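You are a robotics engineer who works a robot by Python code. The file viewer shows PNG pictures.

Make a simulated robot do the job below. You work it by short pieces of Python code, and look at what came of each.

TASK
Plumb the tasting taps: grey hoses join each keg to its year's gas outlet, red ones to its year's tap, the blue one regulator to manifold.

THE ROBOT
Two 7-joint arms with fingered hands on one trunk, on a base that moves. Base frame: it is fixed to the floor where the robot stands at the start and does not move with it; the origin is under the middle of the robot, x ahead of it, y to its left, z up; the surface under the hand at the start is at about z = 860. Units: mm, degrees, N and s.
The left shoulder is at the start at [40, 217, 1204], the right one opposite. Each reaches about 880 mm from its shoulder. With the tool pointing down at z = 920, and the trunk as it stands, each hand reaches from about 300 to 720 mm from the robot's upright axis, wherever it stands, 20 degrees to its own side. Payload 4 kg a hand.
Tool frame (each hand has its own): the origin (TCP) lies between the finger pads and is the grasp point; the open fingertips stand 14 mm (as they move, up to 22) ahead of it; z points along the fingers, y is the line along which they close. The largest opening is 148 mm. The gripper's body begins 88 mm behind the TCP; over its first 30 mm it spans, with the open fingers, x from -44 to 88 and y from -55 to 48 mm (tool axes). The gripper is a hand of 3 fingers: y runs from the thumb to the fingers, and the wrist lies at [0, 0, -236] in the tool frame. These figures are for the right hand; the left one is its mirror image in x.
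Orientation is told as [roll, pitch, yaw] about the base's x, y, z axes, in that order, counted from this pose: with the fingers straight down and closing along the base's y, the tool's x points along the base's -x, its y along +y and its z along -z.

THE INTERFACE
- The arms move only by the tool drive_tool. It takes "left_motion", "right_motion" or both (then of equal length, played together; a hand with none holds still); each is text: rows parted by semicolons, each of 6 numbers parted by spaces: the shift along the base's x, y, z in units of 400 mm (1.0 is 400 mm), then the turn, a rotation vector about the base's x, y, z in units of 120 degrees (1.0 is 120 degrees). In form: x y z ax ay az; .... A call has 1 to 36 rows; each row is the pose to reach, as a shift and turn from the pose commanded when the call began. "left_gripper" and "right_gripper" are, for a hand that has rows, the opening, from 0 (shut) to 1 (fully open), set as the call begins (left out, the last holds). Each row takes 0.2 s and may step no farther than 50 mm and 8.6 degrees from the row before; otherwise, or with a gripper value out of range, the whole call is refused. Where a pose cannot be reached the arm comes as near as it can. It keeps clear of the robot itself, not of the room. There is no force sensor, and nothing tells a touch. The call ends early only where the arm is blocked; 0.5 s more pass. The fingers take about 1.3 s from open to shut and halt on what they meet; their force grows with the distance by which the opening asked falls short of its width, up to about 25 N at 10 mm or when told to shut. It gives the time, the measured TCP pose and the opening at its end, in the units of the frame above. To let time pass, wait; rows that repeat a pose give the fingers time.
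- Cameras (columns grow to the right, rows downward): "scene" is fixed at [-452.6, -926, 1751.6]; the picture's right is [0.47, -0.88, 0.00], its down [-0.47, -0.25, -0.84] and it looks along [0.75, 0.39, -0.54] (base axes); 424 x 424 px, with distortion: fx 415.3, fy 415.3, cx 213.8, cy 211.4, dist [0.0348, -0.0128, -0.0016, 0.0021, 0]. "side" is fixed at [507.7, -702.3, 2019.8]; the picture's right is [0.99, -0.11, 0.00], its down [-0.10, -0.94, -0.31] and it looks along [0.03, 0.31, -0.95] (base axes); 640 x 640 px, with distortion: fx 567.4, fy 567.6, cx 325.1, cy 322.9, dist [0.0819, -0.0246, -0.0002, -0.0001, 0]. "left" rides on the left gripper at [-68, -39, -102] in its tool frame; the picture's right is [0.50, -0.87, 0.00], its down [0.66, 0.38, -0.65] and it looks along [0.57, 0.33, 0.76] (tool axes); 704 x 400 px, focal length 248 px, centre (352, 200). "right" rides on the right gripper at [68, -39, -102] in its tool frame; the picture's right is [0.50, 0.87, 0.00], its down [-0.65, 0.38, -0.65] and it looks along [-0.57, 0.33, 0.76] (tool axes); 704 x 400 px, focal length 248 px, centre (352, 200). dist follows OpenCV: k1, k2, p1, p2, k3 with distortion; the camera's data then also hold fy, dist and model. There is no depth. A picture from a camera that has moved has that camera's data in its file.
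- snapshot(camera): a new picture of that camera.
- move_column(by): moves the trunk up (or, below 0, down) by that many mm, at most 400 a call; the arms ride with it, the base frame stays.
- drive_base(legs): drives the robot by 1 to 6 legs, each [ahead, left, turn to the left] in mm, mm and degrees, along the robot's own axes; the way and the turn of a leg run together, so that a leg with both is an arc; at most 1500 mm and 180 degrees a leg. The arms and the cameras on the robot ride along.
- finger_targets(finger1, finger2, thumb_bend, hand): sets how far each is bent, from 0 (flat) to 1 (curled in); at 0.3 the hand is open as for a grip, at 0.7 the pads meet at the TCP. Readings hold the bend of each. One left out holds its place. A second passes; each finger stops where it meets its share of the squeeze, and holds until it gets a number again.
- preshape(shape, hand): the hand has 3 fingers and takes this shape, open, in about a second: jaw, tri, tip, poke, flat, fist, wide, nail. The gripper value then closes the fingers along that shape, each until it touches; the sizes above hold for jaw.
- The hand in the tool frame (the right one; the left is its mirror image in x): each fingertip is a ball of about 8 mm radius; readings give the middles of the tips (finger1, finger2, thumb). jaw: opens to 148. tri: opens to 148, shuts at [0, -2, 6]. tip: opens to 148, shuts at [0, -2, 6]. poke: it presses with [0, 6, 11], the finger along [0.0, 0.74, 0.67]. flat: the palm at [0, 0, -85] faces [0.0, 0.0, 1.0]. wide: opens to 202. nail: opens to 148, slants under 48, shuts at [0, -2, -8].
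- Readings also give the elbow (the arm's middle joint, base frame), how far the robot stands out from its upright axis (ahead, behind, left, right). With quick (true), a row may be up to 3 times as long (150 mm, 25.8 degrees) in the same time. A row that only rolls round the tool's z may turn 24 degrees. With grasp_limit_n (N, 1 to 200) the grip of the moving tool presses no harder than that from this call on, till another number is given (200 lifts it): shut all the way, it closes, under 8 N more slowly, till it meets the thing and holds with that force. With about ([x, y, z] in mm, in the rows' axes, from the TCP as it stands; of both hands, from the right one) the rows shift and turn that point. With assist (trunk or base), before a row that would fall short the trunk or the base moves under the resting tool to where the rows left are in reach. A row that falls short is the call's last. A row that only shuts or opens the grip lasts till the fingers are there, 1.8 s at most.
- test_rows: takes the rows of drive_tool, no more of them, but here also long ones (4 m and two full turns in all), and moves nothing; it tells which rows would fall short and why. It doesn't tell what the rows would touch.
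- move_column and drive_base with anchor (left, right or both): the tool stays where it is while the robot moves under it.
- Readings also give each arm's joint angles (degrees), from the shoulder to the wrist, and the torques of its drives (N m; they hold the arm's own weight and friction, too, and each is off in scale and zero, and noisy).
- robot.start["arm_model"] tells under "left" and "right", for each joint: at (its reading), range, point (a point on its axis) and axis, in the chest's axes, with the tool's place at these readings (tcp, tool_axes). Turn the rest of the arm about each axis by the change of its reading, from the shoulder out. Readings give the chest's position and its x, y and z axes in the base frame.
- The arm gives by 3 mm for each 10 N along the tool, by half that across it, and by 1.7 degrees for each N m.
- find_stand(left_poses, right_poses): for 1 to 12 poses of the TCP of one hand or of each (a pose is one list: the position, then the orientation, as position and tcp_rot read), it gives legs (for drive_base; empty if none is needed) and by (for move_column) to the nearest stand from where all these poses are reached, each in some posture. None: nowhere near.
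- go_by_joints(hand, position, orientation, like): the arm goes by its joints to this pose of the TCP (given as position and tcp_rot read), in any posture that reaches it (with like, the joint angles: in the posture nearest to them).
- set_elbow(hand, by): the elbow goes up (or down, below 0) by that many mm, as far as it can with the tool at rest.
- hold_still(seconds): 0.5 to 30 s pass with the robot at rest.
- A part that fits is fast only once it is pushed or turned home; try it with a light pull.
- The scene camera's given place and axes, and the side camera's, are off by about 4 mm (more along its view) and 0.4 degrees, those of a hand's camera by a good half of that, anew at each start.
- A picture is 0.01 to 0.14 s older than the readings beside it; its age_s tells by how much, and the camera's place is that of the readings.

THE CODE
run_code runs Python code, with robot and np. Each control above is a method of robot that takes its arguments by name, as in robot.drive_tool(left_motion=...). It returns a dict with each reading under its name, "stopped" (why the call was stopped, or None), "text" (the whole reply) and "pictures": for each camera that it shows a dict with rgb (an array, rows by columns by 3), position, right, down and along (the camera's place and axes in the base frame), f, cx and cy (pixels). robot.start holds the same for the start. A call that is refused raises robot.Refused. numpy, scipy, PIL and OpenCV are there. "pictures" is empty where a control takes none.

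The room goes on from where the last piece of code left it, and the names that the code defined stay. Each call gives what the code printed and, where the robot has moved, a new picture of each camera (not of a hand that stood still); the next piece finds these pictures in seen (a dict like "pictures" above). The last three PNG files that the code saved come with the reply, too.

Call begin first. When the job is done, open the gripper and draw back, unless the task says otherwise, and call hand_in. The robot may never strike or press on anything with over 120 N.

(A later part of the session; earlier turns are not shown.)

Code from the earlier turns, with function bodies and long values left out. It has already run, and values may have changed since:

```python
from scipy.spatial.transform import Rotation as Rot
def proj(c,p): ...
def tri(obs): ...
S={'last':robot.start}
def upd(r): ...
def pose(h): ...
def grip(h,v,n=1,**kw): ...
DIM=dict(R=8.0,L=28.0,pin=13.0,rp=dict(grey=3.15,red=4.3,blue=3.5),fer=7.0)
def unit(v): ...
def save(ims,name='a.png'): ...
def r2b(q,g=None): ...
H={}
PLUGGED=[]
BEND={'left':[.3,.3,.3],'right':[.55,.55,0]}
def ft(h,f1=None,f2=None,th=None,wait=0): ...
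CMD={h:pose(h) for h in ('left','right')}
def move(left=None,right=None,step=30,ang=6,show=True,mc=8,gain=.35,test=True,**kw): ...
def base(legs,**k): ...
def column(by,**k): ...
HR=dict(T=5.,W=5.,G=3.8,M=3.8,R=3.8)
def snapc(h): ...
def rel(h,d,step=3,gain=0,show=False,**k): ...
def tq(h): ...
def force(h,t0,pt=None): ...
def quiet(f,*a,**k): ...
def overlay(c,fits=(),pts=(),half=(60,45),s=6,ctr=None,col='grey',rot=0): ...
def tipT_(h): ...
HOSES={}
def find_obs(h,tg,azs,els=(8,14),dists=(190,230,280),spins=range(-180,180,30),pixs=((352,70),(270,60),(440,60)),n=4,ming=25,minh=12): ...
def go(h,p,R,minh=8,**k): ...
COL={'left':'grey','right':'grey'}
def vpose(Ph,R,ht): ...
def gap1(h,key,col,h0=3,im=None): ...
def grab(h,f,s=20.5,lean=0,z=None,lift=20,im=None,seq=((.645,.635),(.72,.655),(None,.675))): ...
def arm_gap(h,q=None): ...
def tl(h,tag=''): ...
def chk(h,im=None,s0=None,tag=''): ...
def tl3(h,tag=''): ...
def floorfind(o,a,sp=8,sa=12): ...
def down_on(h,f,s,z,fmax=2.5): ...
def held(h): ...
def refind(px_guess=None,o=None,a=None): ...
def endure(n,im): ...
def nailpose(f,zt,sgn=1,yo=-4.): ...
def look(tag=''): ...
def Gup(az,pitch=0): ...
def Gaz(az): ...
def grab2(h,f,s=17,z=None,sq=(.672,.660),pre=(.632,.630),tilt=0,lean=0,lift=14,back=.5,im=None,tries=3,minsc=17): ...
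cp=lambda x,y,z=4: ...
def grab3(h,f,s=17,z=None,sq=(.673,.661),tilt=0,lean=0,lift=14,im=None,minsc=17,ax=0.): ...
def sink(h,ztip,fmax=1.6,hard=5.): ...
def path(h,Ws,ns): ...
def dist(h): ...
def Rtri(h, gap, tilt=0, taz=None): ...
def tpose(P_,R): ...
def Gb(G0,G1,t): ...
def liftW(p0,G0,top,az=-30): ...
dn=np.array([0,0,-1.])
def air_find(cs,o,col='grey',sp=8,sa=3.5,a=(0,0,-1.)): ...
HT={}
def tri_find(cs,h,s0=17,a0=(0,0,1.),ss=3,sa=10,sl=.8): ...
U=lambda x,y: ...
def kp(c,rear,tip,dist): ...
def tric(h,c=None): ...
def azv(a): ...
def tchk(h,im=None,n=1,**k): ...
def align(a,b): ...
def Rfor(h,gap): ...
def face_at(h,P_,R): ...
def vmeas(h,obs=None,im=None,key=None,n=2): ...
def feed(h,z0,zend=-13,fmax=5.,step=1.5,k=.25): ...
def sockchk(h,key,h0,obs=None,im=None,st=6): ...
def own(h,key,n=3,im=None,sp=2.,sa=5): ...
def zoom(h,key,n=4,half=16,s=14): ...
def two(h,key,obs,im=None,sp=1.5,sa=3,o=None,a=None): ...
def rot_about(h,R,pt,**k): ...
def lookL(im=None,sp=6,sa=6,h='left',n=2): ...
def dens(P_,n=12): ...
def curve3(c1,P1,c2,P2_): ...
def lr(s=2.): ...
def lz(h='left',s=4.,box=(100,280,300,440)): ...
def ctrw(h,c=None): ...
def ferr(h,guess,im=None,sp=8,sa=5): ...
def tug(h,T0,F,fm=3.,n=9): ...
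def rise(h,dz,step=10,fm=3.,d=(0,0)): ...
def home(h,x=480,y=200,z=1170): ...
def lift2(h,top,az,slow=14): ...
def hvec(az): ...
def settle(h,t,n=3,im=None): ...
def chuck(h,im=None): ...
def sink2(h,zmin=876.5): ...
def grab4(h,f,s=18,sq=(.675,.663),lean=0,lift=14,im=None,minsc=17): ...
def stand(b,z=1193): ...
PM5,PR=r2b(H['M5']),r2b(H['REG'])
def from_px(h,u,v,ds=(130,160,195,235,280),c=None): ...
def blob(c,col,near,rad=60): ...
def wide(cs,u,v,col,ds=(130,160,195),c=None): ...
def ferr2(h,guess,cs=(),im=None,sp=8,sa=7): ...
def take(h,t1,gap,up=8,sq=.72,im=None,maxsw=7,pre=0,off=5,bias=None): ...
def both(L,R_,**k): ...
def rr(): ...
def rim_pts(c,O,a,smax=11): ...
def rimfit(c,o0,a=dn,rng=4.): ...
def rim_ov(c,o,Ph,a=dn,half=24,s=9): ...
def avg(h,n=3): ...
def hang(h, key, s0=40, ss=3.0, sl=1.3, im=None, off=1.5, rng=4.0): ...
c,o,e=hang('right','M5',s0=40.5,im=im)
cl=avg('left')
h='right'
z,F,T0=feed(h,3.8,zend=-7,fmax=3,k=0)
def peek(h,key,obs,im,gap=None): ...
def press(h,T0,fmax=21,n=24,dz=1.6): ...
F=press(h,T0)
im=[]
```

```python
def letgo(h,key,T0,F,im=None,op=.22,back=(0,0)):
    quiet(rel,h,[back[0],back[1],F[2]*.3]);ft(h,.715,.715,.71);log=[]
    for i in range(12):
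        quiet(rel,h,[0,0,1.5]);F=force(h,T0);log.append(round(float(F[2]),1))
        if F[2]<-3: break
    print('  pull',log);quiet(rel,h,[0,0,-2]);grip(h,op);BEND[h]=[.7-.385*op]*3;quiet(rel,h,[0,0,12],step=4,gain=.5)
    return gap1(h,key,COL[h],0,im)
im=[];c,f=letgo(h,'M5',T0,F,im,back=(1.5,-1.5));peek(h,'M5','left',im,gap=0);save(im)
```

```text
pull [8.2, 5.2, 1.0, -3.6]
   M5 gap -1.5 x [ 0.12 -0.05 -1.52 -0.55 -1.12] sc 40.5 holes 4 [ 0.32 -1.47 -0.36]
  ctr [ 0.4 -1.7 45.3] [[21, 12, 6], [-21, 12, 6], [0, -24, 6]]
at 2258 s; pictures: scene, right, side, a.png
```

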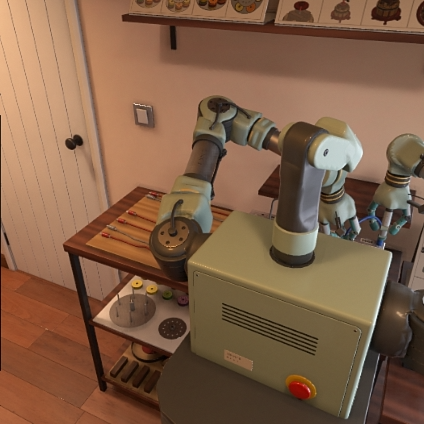

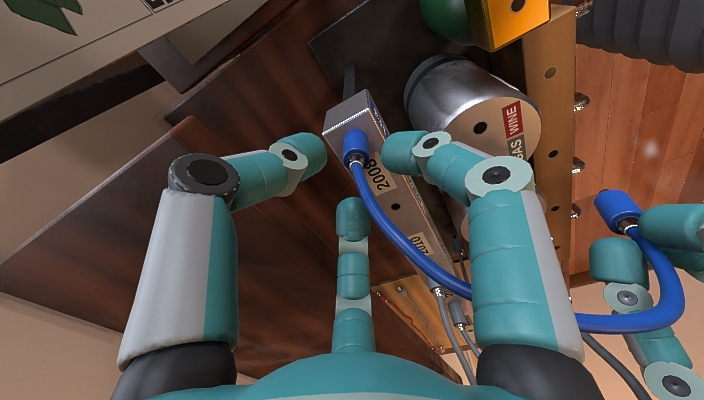

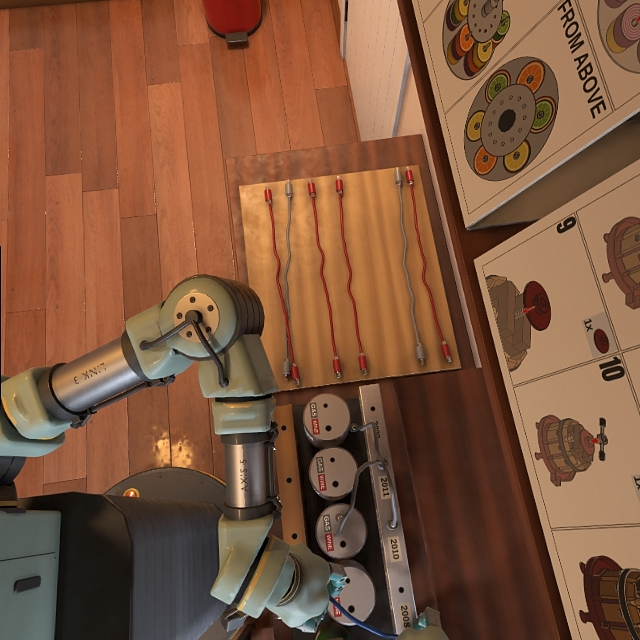

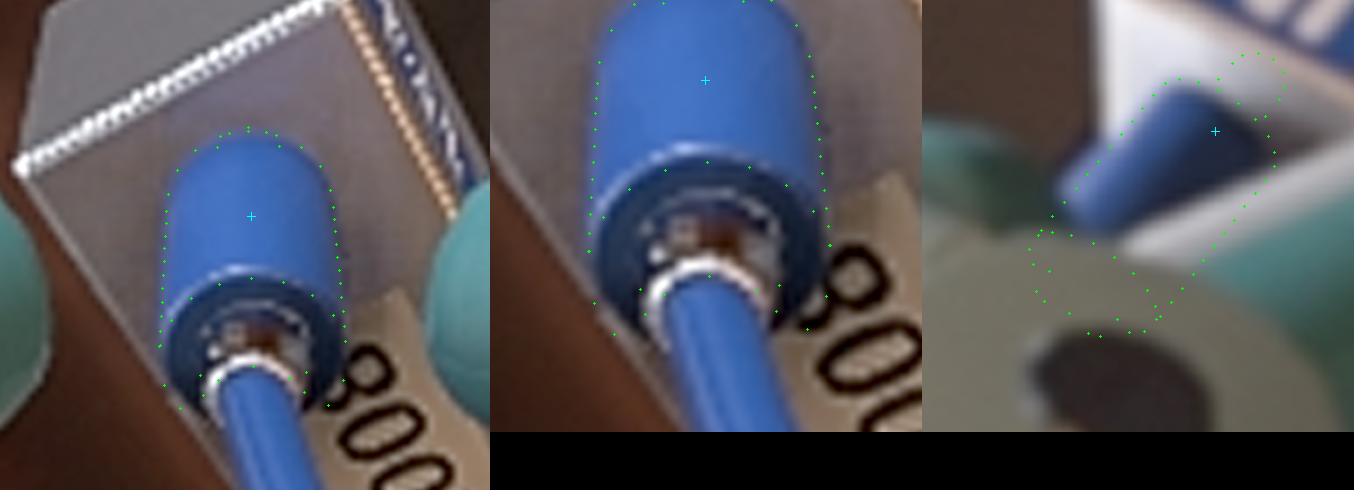

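```python
PLUGGED.append('M5');h='right'
p,R=CMD[h];move(right=(p+[0,-5,25],R),step=6,show=False);grip(h,.38);BEND[h]=[.555]*3
move(right=(p+[5,-45,75],R),step=8,show=False)
move(right=tpose([545,-1075,1190],Rtri('right',100,35)),step=20,show=False);grip(h,.25);BEND[h]=[.6]*3
RR=Rtri('left',0,15)
move(left=tpose(PR+[5,25,95],Rtri('left',-15,18)),step=6,ang=3,show=False)
move(left=tpose(PR+[8,0,70],RR),step=6,ang=3,show=False);rr()
res=find_obs('right',PR+[0,0,12],azs=(50,70,90,110),els=(10,16),dists=(200,250),pixs=((352,70),(270,60),(440,60)))
```

```text
left [ 506. -911. 1070.] r [ 8.2 12.1  4.5] [116, -9, -115, 91, 122, -75, 115]
  right [  546. -1078.  1190.] r [26.8 26.5 27. ] [92, 54, -70, 77, 164, -124, -24]
(70, 10, 200, -150, (440, 60)) [  526.08 -1013.04  1050.09] [ 46.  70. -54. 111. 124. -44. -55.] hose 272
(50, 10, 200, -150, (352, 70)) [ 469.29 -985.61 1072.06] [ 42.  79. -61. 129. 102. -16. -52.] hose 255
(50, 16, 200, -150, (440, 60)) [  492.7  -1012.99  1058.82] [ 47.  76. -58. 134.  70. -43.  11.] hose 268
(70, 10, 200, -150, (270, 60)) [ 461.74 -982.11 1090.9 ] [ 36.  63. -39. 103. 160. -73. -92.] hose 255
at 2271 s; pictures: scene, right, left, side
```

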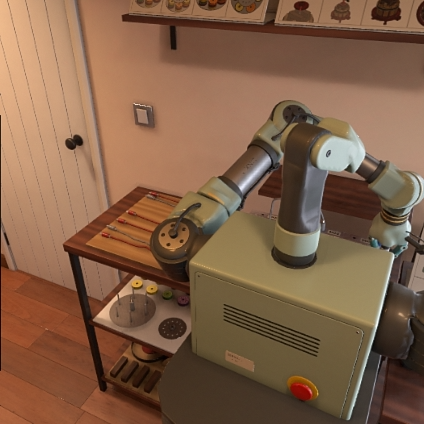

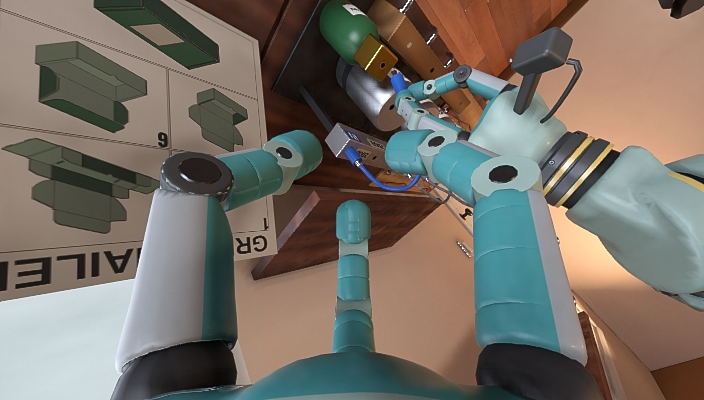

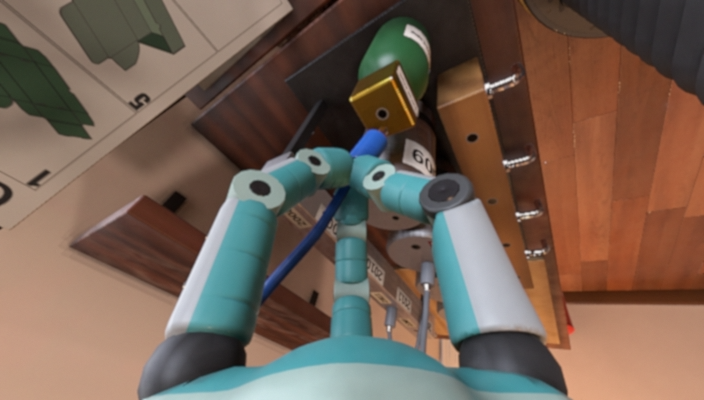

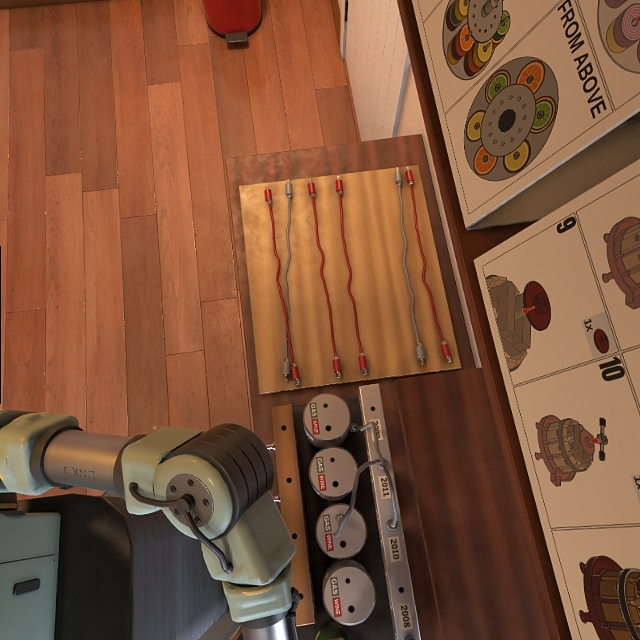

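```python
x=res[0];go('right',x[6]+[0,-40,40],x[7]);go('right',x[6],x[7],step=12)
h='left';p,R=pose(h);at=unit([-.1,-.5,.86]);HT[h]=dict(ot=np.array([0,0,6])+at*40,at=at);im=[]
c,f,e=two('left','REG','right',im,sp=4,sa=10);save(im)
```

```text
REG tip [-2.8  2.6 17.1] a [-0.24  0.15 -0.96] sc 30 s 42.5 lat [-3.5 -1.2 -0. ] holes 3 1 [[-8, 2, 5], [10, 6, 7], [0, -4, 5]]
at 2275 s; pictures: scene, right, side, a.png
```

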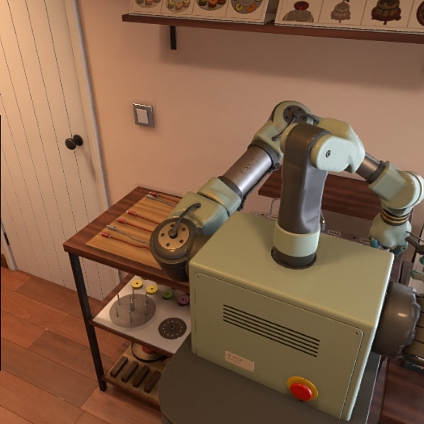

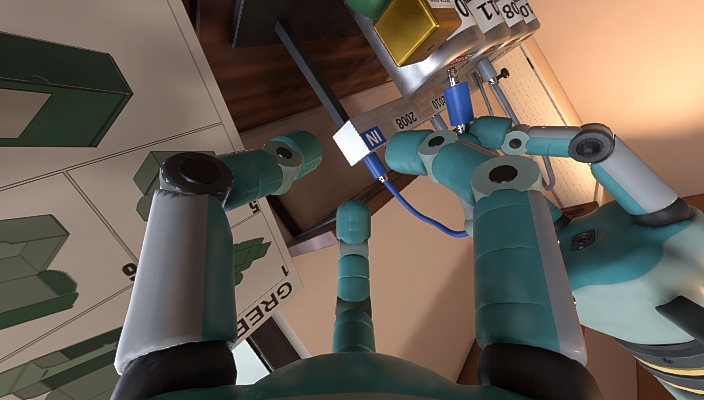

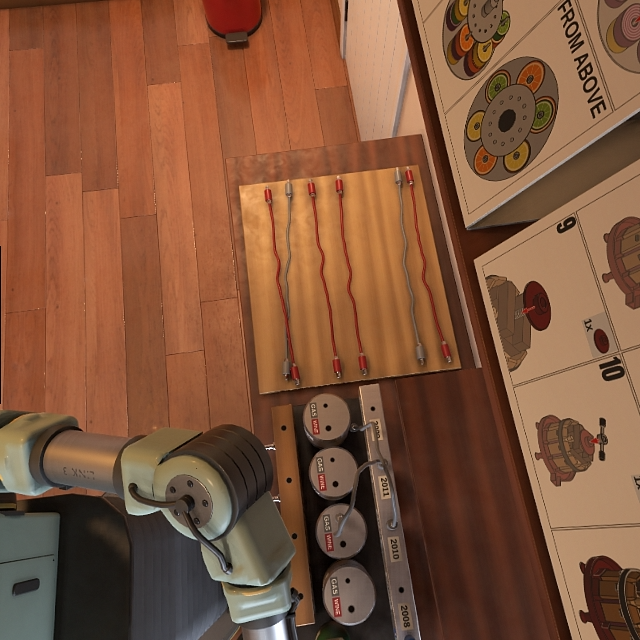

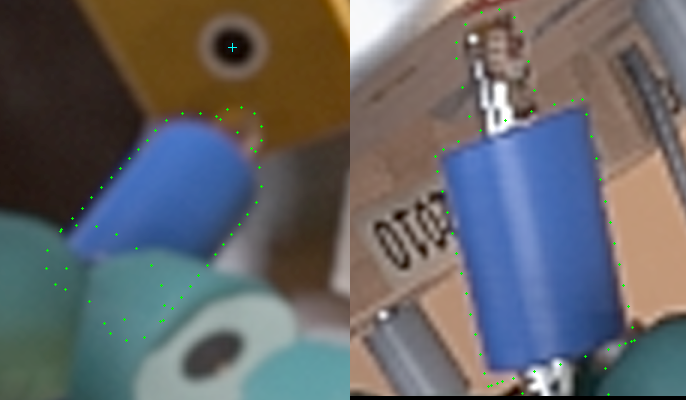

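```python
def aim(h,key,f,c,ht,k=1.,step=4):
    Ph=r2b(H[key]);Q=align(f['a'],dn);Q=Rot.from_rotvec(Rot.from_matrix(Q).as_rotvec()*k).as_matrix();p,R=CMD[h]
    tip=f['o']+f['a']*13;v=tip-c['tp'];newp=Ph+[0,0,ht]-Q@v+(p-c['tp'])
    move(**{h:(newp,Q@R)},step=step,ang=2.5,show=False,gain=0,mc=3)
aim(h,'REG',f,c,9);im=[];c,f,e=two('left','REG','right',None,sp=2,sa=5)
aim(h,'REG',f,c,4);c,f,e=two('left','REG','right',im,sp=1.5,sa=4);im.append(zoom('right','REG',half=20,s=10));save(im)
```

```text
REG tip [-4.  -0.6  9.4] a [-0.14 -0.07 -0.99] sc 29 s 43.1 lat [0.2 1.8 1.3] holes 3 1 [[-8, 2, 5], [10, 6, 7], [0, -4, 5]]
   REG tip [-3.1 -2.7  3. ] a [-0.08 -0.13 -0.99] sc 30 s 43.3 lat [3.9 2.1 2.2] holes 4 1 [[-8, 2, 5], [10, 6, 7], [0, -4, 5]]
at 2278 s; pictures: scene, left, side, a.png
```

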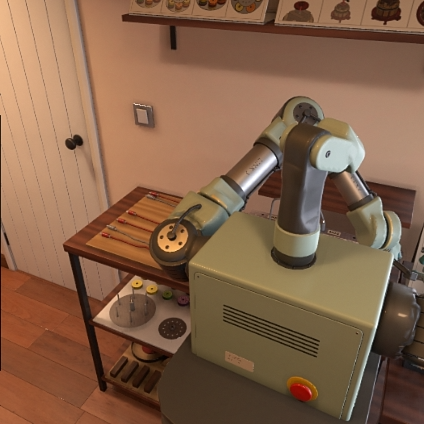

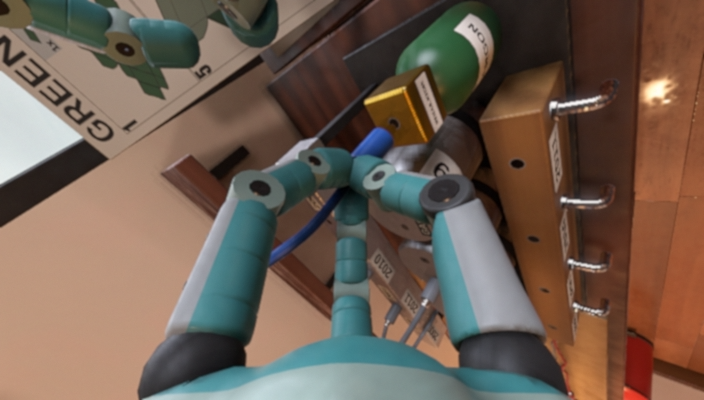

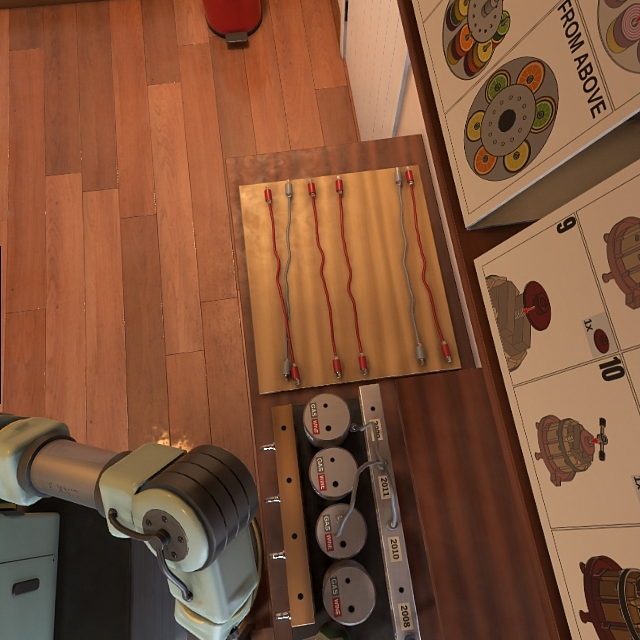

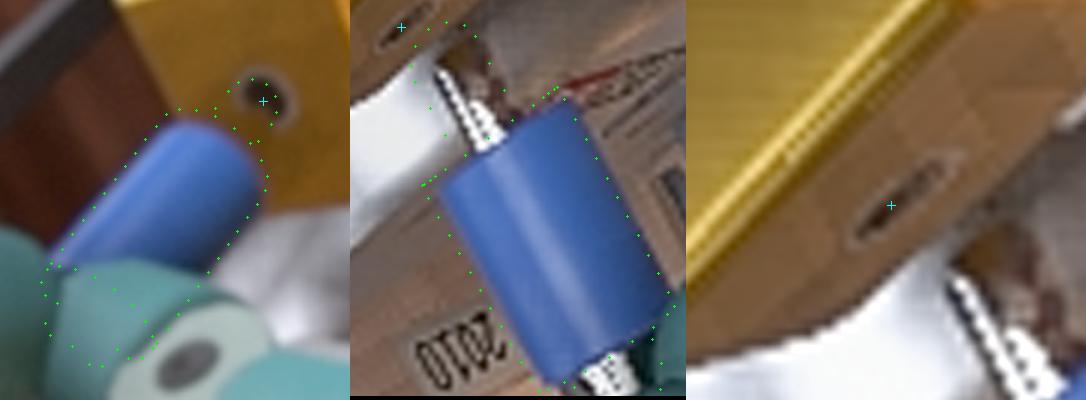

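```python
print(HR)
cl=avg('left');cr=avg('right');print(cl.get('holes'),cr.get('holes'),proj(cl,PR),proj(cr,PR))
c=cl;X=proj(cr,PR)
save([overlay(cl,pts=[PR],half=(20,20),s=12),overlay(cr,pts=[PR],half=(20,20),s=12)]);print(proj(cl,PR).round(),proj(cr,PR).round(),np.degrees(np.arccos(-pose('left')[1][2,2])))
```

```text
{'T': 5.0, 'W': 5.0, 'G': 3.8, 'M': 3.8, 'R': 3.8}
{'T3': array([533.01, 238.66]), 'T4': array([516.86, 163.48]), 'G4': array([404.38, 226.61]), 'REG': array([393.32, 123.8 ])} {'REG': array([429.07,  48.12])} [393.28 123.64] [429.07  48.09]
[393. 124.] [429.  48.] 37.70968458181243
at 2278 s; pictures: a.png
```

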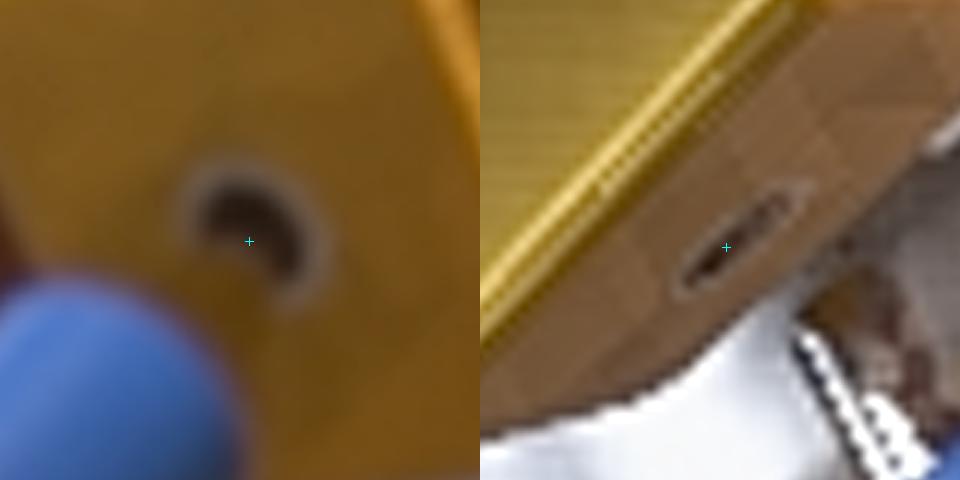

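```python
def relpin(key,c1,d1,c2,d2):
    Ph=r2b(H[key]);t,err=tri([(c1,*(proj(c1,Ph)+d1)),(c2,*(proj(c2,Ph)+d2))]);print('ball',(t-Ph).round(1),err.round(1));return t-Ph
e=relpin('REG',cl,(-3.2,4.0),cr,(9.0,6.8))
DIM['L']=25.4;c,f,e2=two('left','REG','right',None,sp=1.5,sa=4);DIM['L']=26.7
```

```text
ball [-3.1 -1.6  7.8] [0.1 0.1]
   REG tip [-4.6 -4.3  4.2] a [-0.13 -0.16 -0.98] sc 32 s 42.0 lat [4.2 2.4 2.9] holes 4 1 [[-8, 2, 5], [10, 6, 7], [0, -4, 5]]
at 2278 s; pictures: none, as the robot has not moved
```

```python
quiet(rel,'left',[3.1,1.6,-2],step=1.5)
def zz(key,hs=('left','right'),half=20,s=12):
    cs=[avg(h) for h in hs];Ph=r2b(H[key]);ims=[]
    for c in cs:
        d=dict(c);uv=proj(c,Ph).round().astype(int);r=c['rgb'][max(0,uv[1]-half):uv[1]+half,max(0,uv[0]-half):uv[0]+half].astype(float)
        d['rgb']=np.clip((c['rgb']-r.min())/(r.max()-r.min())*255,0,255).astype(np.uint8);ims.append(overlay(d,pts=[Ph],half=(half,half),s=s))
    return cs,ims
cs,im=zz('REG');save(im)
```

```text
no holes
at 2279 s; pictures: scene, side, a.png
```

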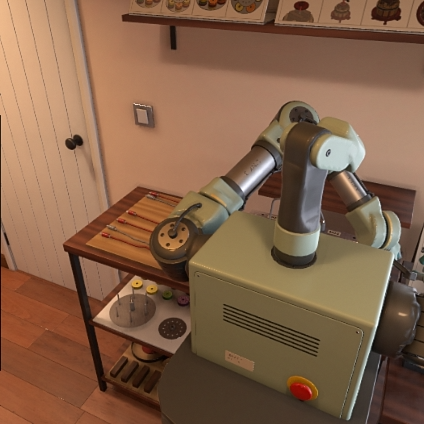

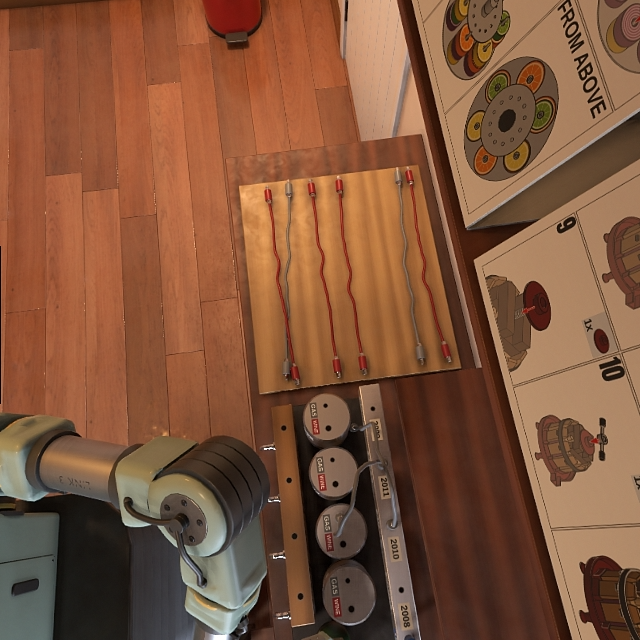

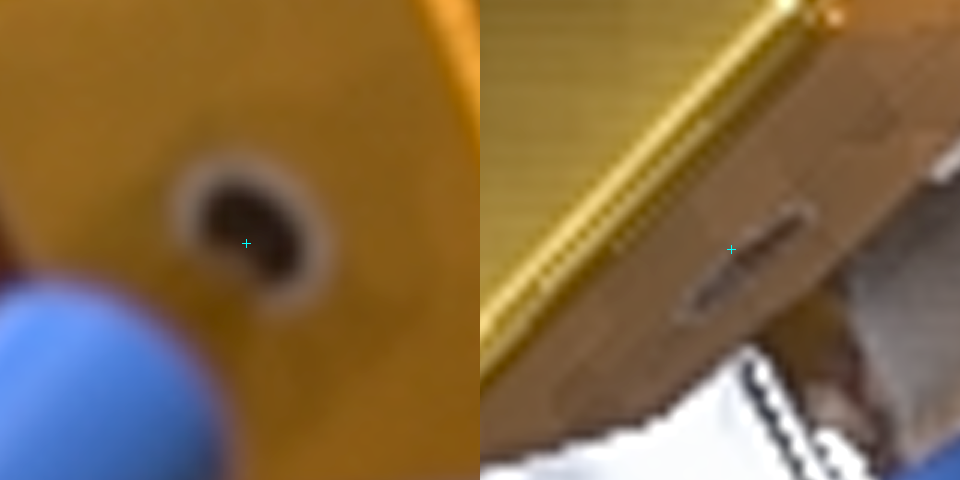

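```python
e=relpin('REG',cs[0],(-3.3,4.4),cs[1],(3.9,5.8))
h='left';quiet(rel,h,[-e[0],-e[1],0],step=1)
z,F,T0=feed(h,e[2]-3.5,zend=-4.5,fmax=2.5,k=0)
cs,im=zz('REG',half=30,s=8);save(im)
```

```text
ball [-0.1  0.3  4.6] [0.1 0.1]
[(np.float64(-0.4), [-0.7, 0.4, 1.0]), (np.float64(-1.9), [-0.4, 0.1, 0.8]), (np.float64(-3.4), [-0.6, 0.4, 1.0]), (np.float64(-4.5), [-0.7, 0.2, 1.3])]
at 2282 s; pictures: scene, left, side, a.png
```

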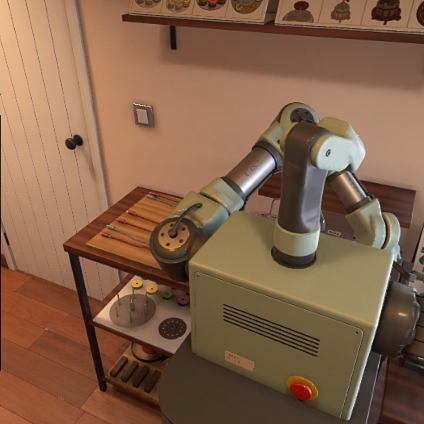

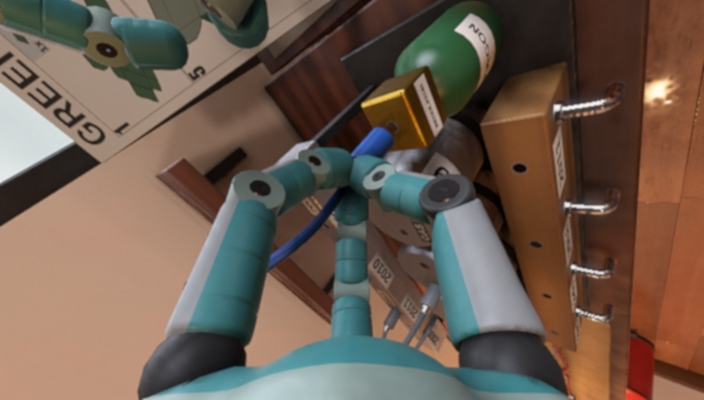

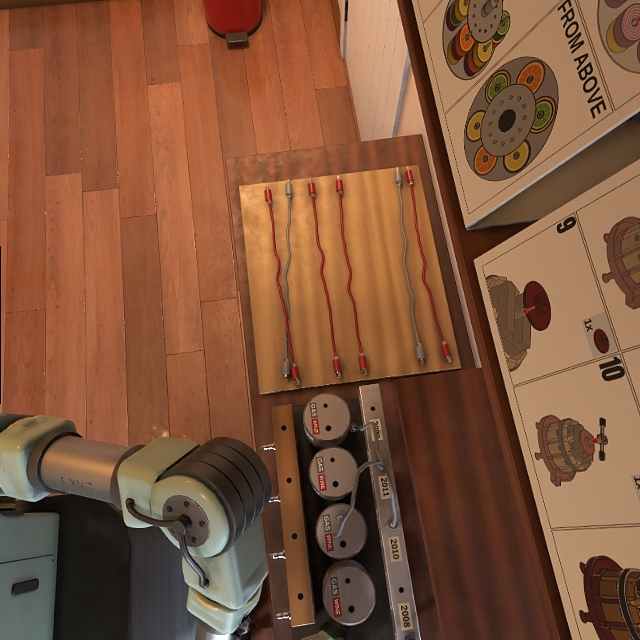

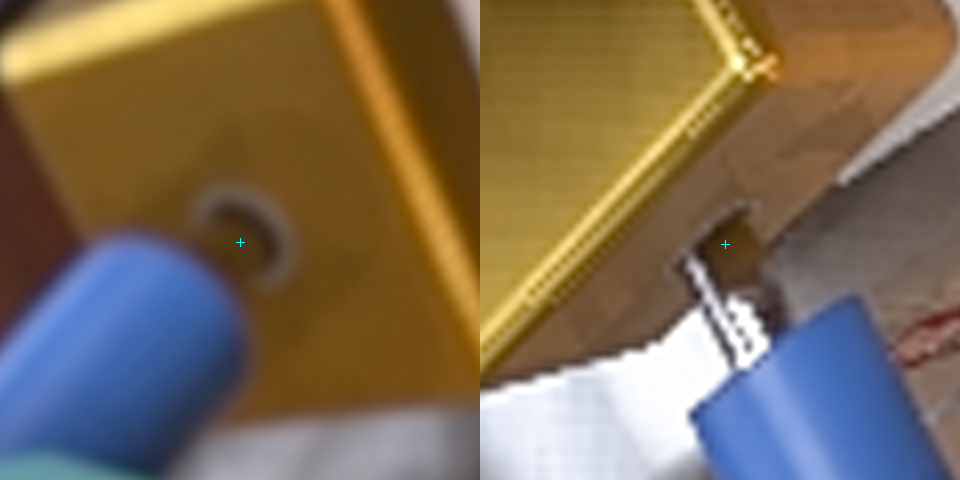

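```python
c=avg(h);cp=c['tp']+c['tR']@tric(h,c);print(cp-PR,tric(h,c))
d=PR-cp;L_=np.linalg.norm(cp-PR)
for k in range(3):
    quiet(rel,h,[d[0]/3,d[1]/3,(L_-(cp-PR)[2])/3-.9],step=1.5);print(force(h,T0).round(1))
cs,im=zz('REG',half=40,s=6);c=cs[0];print(c['tp']+c['tR']@tric(h,c)-PR);save(im)
```

```text
[ 1.64  1.86 52.03] [0.86 4.83 5.63]
[-0.   0.   1.4]
[ 1.1 -0.8  0.8]
[ 0.4 -0.2  1.5]
[-0.38  0.   50.73]
at 2283 s; pictures: scene, side, a.png
```

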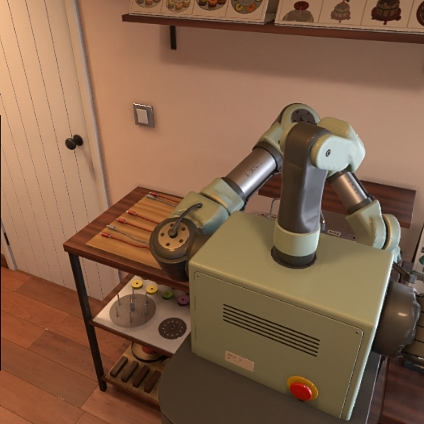

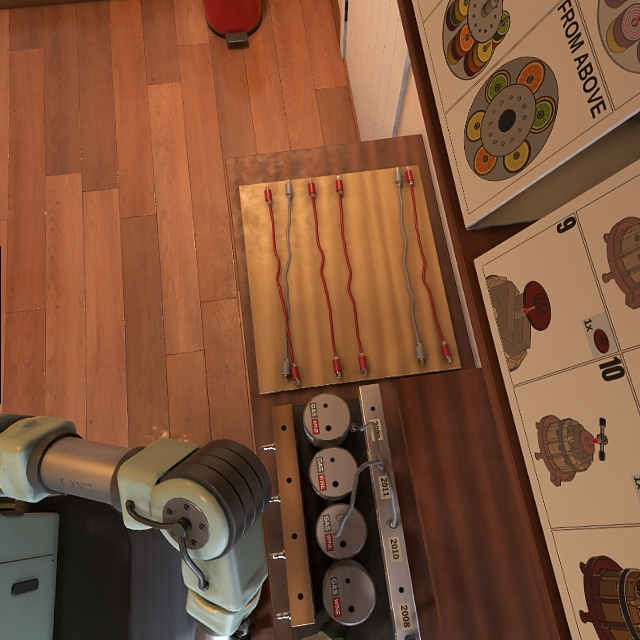

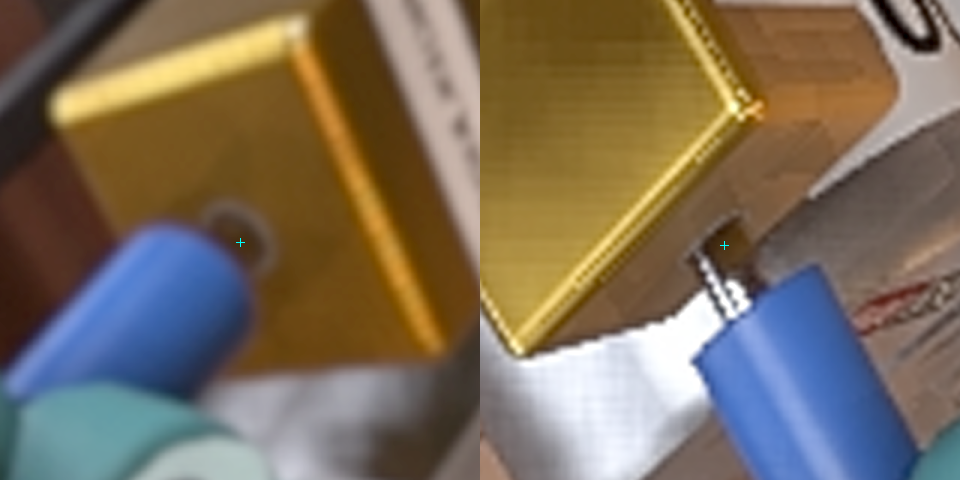

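```python
DIM['L']=25.4
def upright(h,key,obs,T0,n=4,dz=.8,h0=9,fmax=4):
    for k in range(n):
        c,f=sockchk(h,key,h0,obs,None,st=9);h0=f['h'];d=np.clip(f['a'][:2]*32,-3,3);quiet(rel,h,[d[0],d[1],-dz],step=1.5);F=force(h,T0);print('   F',F.round(1))
        if F[2]>fmax: break
    return F
F=upright(h,'REG','right',T0);im=[];c,f=sockchk(h,'REG',8,'right',im);save(im)
```

```text
REG gap 8.1 a [-0.02 -0.02 -1.  ] sc 31 grip centre [-0.4 -0.1 50.8] [[-8, 2, 5], [10, 6, 7], [0, -5, 5]]
   F [-0.2  0.   2.9]
   REG gap 8.2 a [-0.02  0.04 -1.  ] sc 31 grip centre [-0.7 -0.3 50.2] [[-8, 2, 5], [10, 6, 7], [0, -5, 5]]
   F [ 0.4 -0.6  1.6]
   REG gap 7.3 a [-0.01 -0.06 -1.  ] sc 30 grip centre [-2.   0.2 48.8] [[-8, 2, 5], [10, 6, 7], [0, -5, 5]]
   F [-0.1 -0.3  3.9]
   REG gap 6.8 a [-0.02  0.02 -1.  ] sc 31 grip centre [-2.  -0.3 48.1] [[-8, 2, 5], [10, 6, 7], [0, -5, 5]]
   F [-0.2 -0.3  4.7]
   REG gap 6.5 a [-0.02  0.03 -1.  ] sc 30 grip centre [-2.5 -0.1 47.3] [[-8, 2, 5], [10, 6, 7], [0, -5, 5]]
at 2286 s; pictures: scene, side, a.png
```

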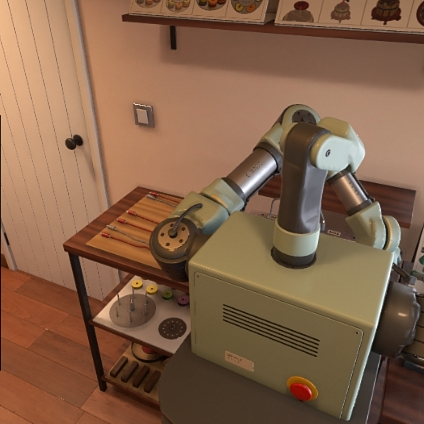

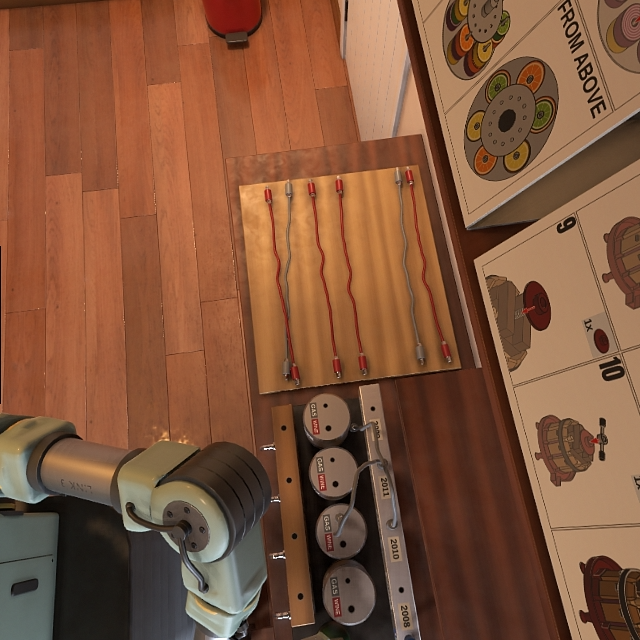

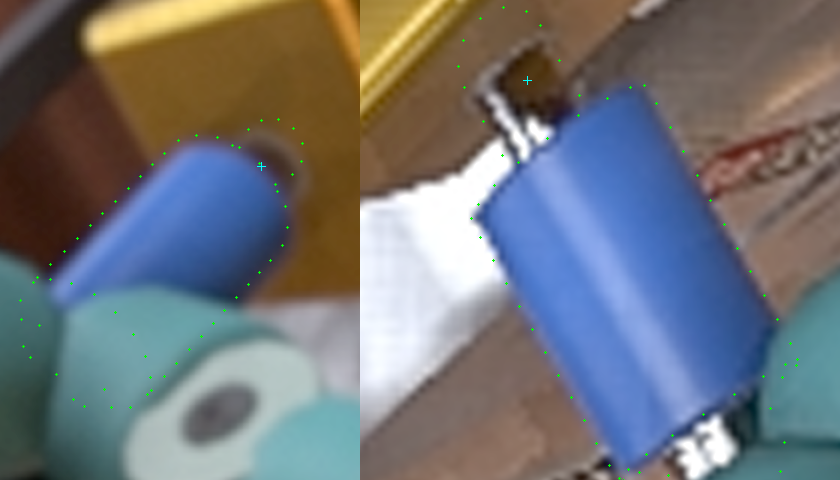

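```python
def press(h,T0,fmax=21,n=24,dz=1.6,k=0.):
    log=[];F=force(h,T0)
    for i in range(n):
        d=np.r_[np.clip(F[:2]*k,-.4,.4),-dz];quiet(rel,h,d);F=force(h,T0);log.append(round(float(F[2]),1))
        if F[2]>fmax or np.hypot(*F[:2])>10: break
    print('  press',log,'lat',F[:2].round(1));return F
def recentre(h,key,R,ht):
    Ph=r2b(H[key]);move(**{h:vpose(Ph,R,ht)},step=4,ang=3,show=False,mc=2,gain=0)
    c=avg(h,2);d=Ph+[0,0,ht]-ctrw(h,c);quiet(rel,h,d,step=2);print('  recentre',d.round(1),c.get('nh'))
quiet(rel,h,[0,0,1.5]);ft(h,.62,.62,.615)
recentre(h,'REG',Rtri('left',0,0),6.5+37)
T0=tq(h);ft(h,.70,.70,.695);im=[];peek(h,'REG','right',im,gap=6.5)
F=press(h,T0);peek(h,'REG','right',im,gap=0);save(im)
```

```text
recentre [2.2 2.7 1.8] 3
  ctr [ 0.9 -1.  43.2] [[-8, 5, 5], [9, 4, 6], [0, -10, 6]]
  press [1.4, 3.8, 4.3, 6.3, 6.3, 6.3, 8.7, 9.6, 5.3, 9.2, 11.4, 15.6, 16.9, 18.6, 22.0] lat [-0.4  1.4]
  ctr [ 1.  -0.2 32.2] [[-8, 4, 6], [8, 3, 7], [0, -11, 6]]
no holes
at 2301 s; pictures: scene, left, side, a.png
```

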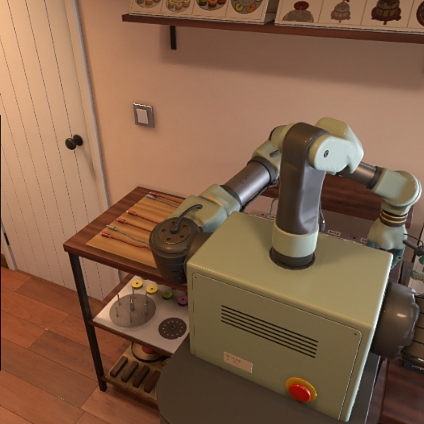

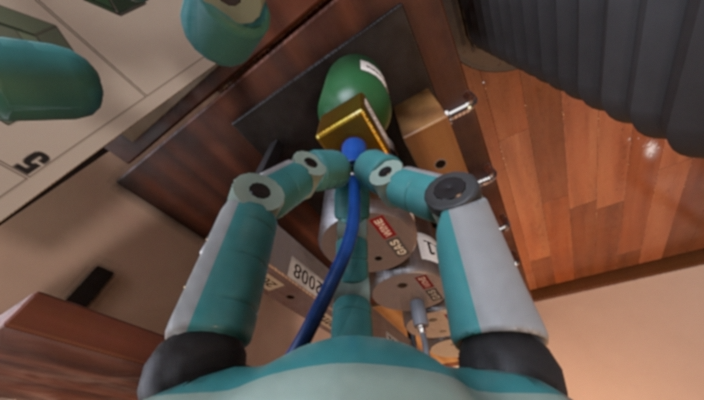

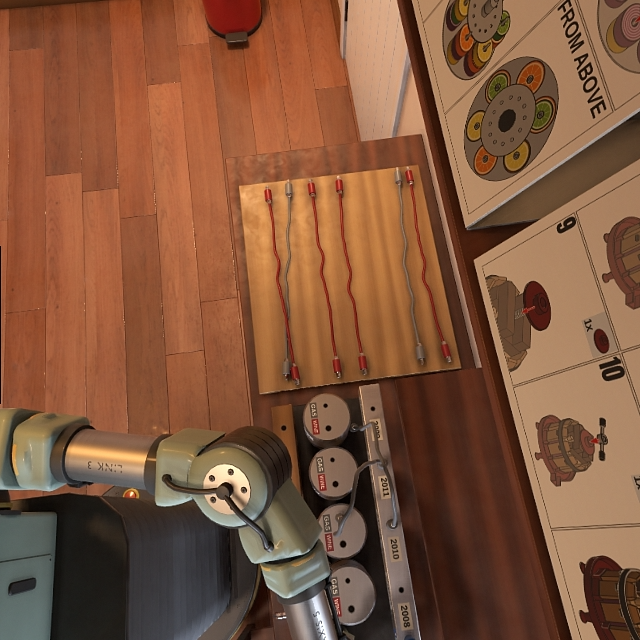

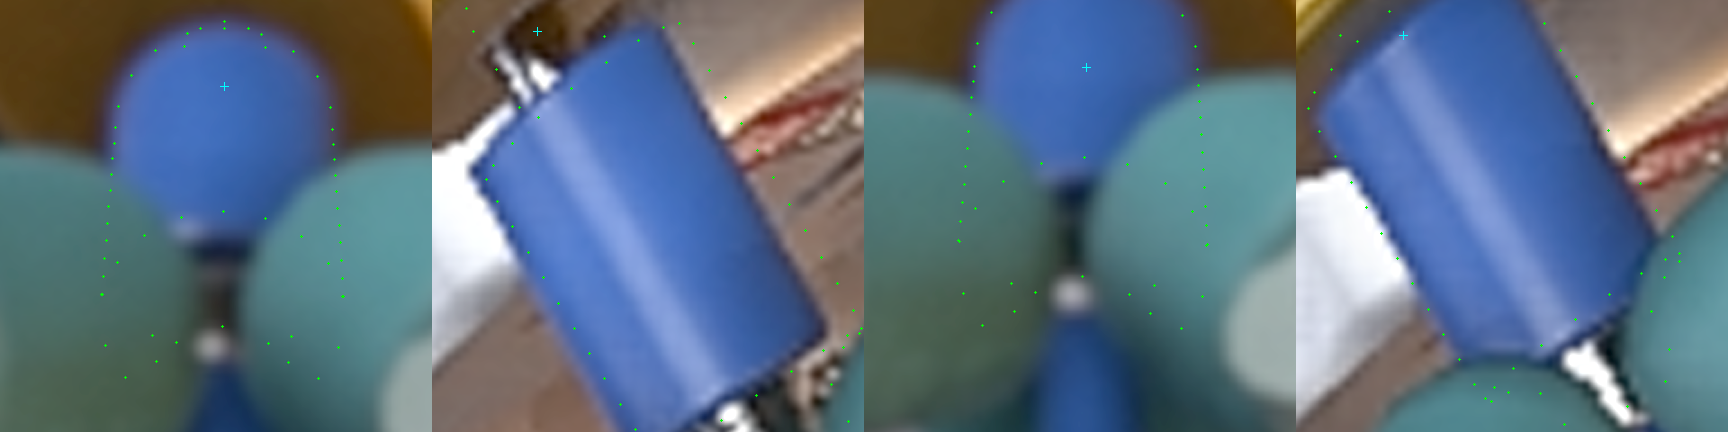

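```python
im=[];c,f=letgo(h,'REG',T0,F,im);cr=snapc('right');im.append(overlay(cr,half=(40,40),s=6,ctr=proj(cr,PR+[0,0,12])));save(im);PLUGGED.append('REG');DIM['L']=26.7
```

```text
pull [10.9, 4.0, 5.9, 2.5, 1.6, -2.9, -5.2]
   REG gap 1.0 x [-0.02 -0.09  1.04 -1.69 -1.94] sc 38.2 holes 3 [-1.45 -2.75 -1.89]
at 2312 s; pictures: scene, left, side, a.png
```

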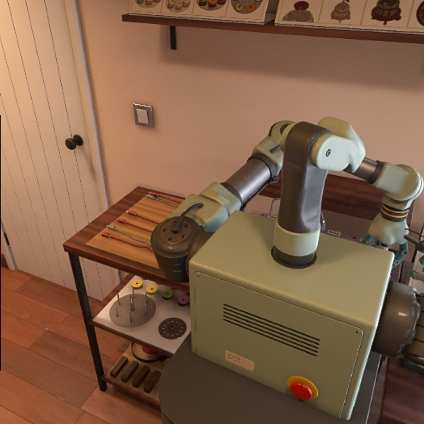

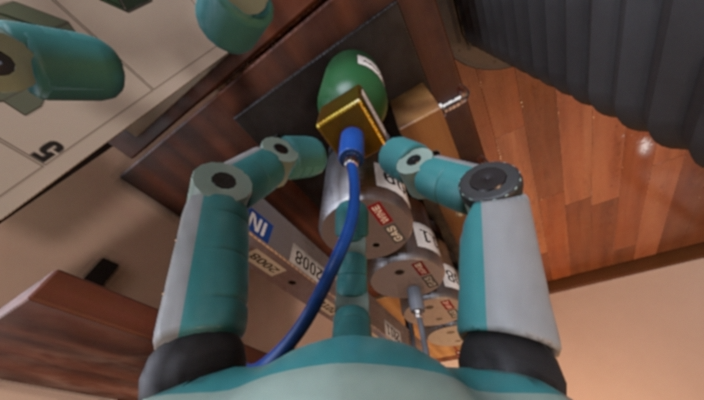

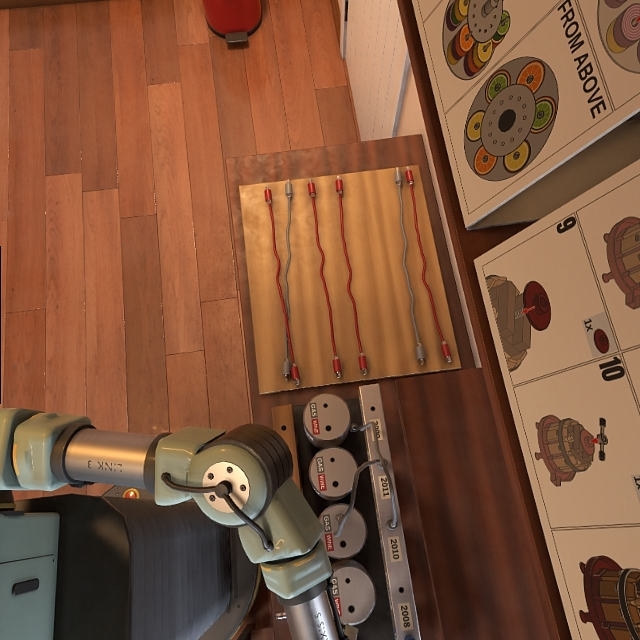

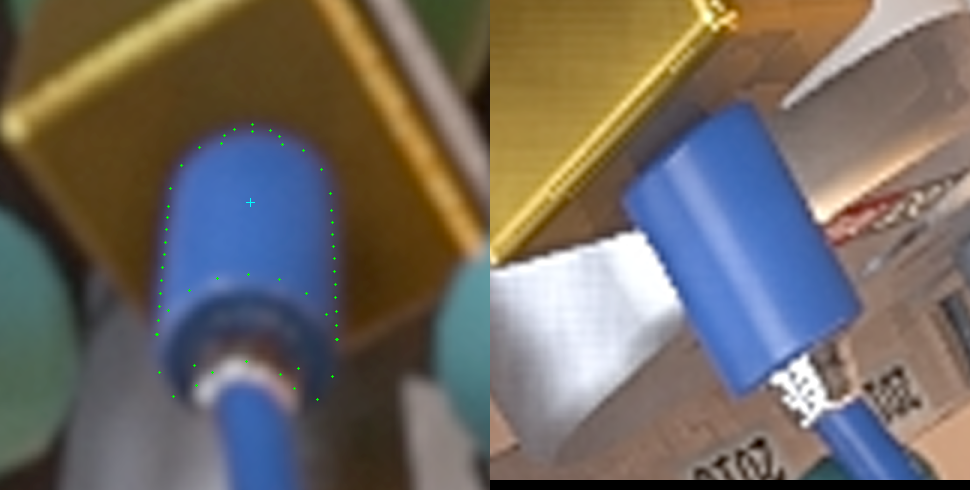

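```python
p,R=CMD['right'];move(right=(p-R[:,2]*70+[0,-20,40],R),step=15,show=False)
h='left';p,R=CMD[h];grip(h,.38);BEND[h]=[.555]*3;move(left=(p+[-8,0,25],R),step=6,show=False);move(left=(p+[-65,5,70],R),step=8,show=False)
move(left=tpose([420,-800,1200],Rtri('left',-20,10)),show=False)
c=snapc('right');save(c['rgb'])
def to_board(x=60,y=-150):
    b=S['last']['robot x, y, heading'];base([[-150-b[0],0,0]]);home('left',z=1230);home('right',z=1230)
    b=S['last']['robot x, y, heading'];base([[0,y-b[1],-b[2]],[x-b[0],0,0]]);column(1190-S['last']['chest position'][2])
to_board()
HOSES['blue']=dens([(616,-893,1066),(600,-895,1115),(560,-902,1135),(515,-910,1100),(499,-912,1034)],5)
```

```text
base [-151.0, -793.9, 0.3] None
plan [ 106.   55.  -78.  121.  124. -100.   69.] 0.0
left [ 329.5 -593.8 1230.5] [  29.8   -0.1 -119.8] gap 54.6 q [108  55 -79 121 124 -99  70] elb [ 109 -293 1349]
plan [ 106.   55.  -78.  121.  124. -100.   70.] 0.0
right [ 329.6 -993.7 1229.4] [ 30.    0.3 -59.9] gap 38.0 q [ 106   55  -76  122  125 -101   71] elb [  112 -1296  1342]
base [58.9, -143.4, 0.3] None
chest [62.1, -146.3, 1190.5] None
at 2338 s; pictures: scene, right, left, side, a.png
```

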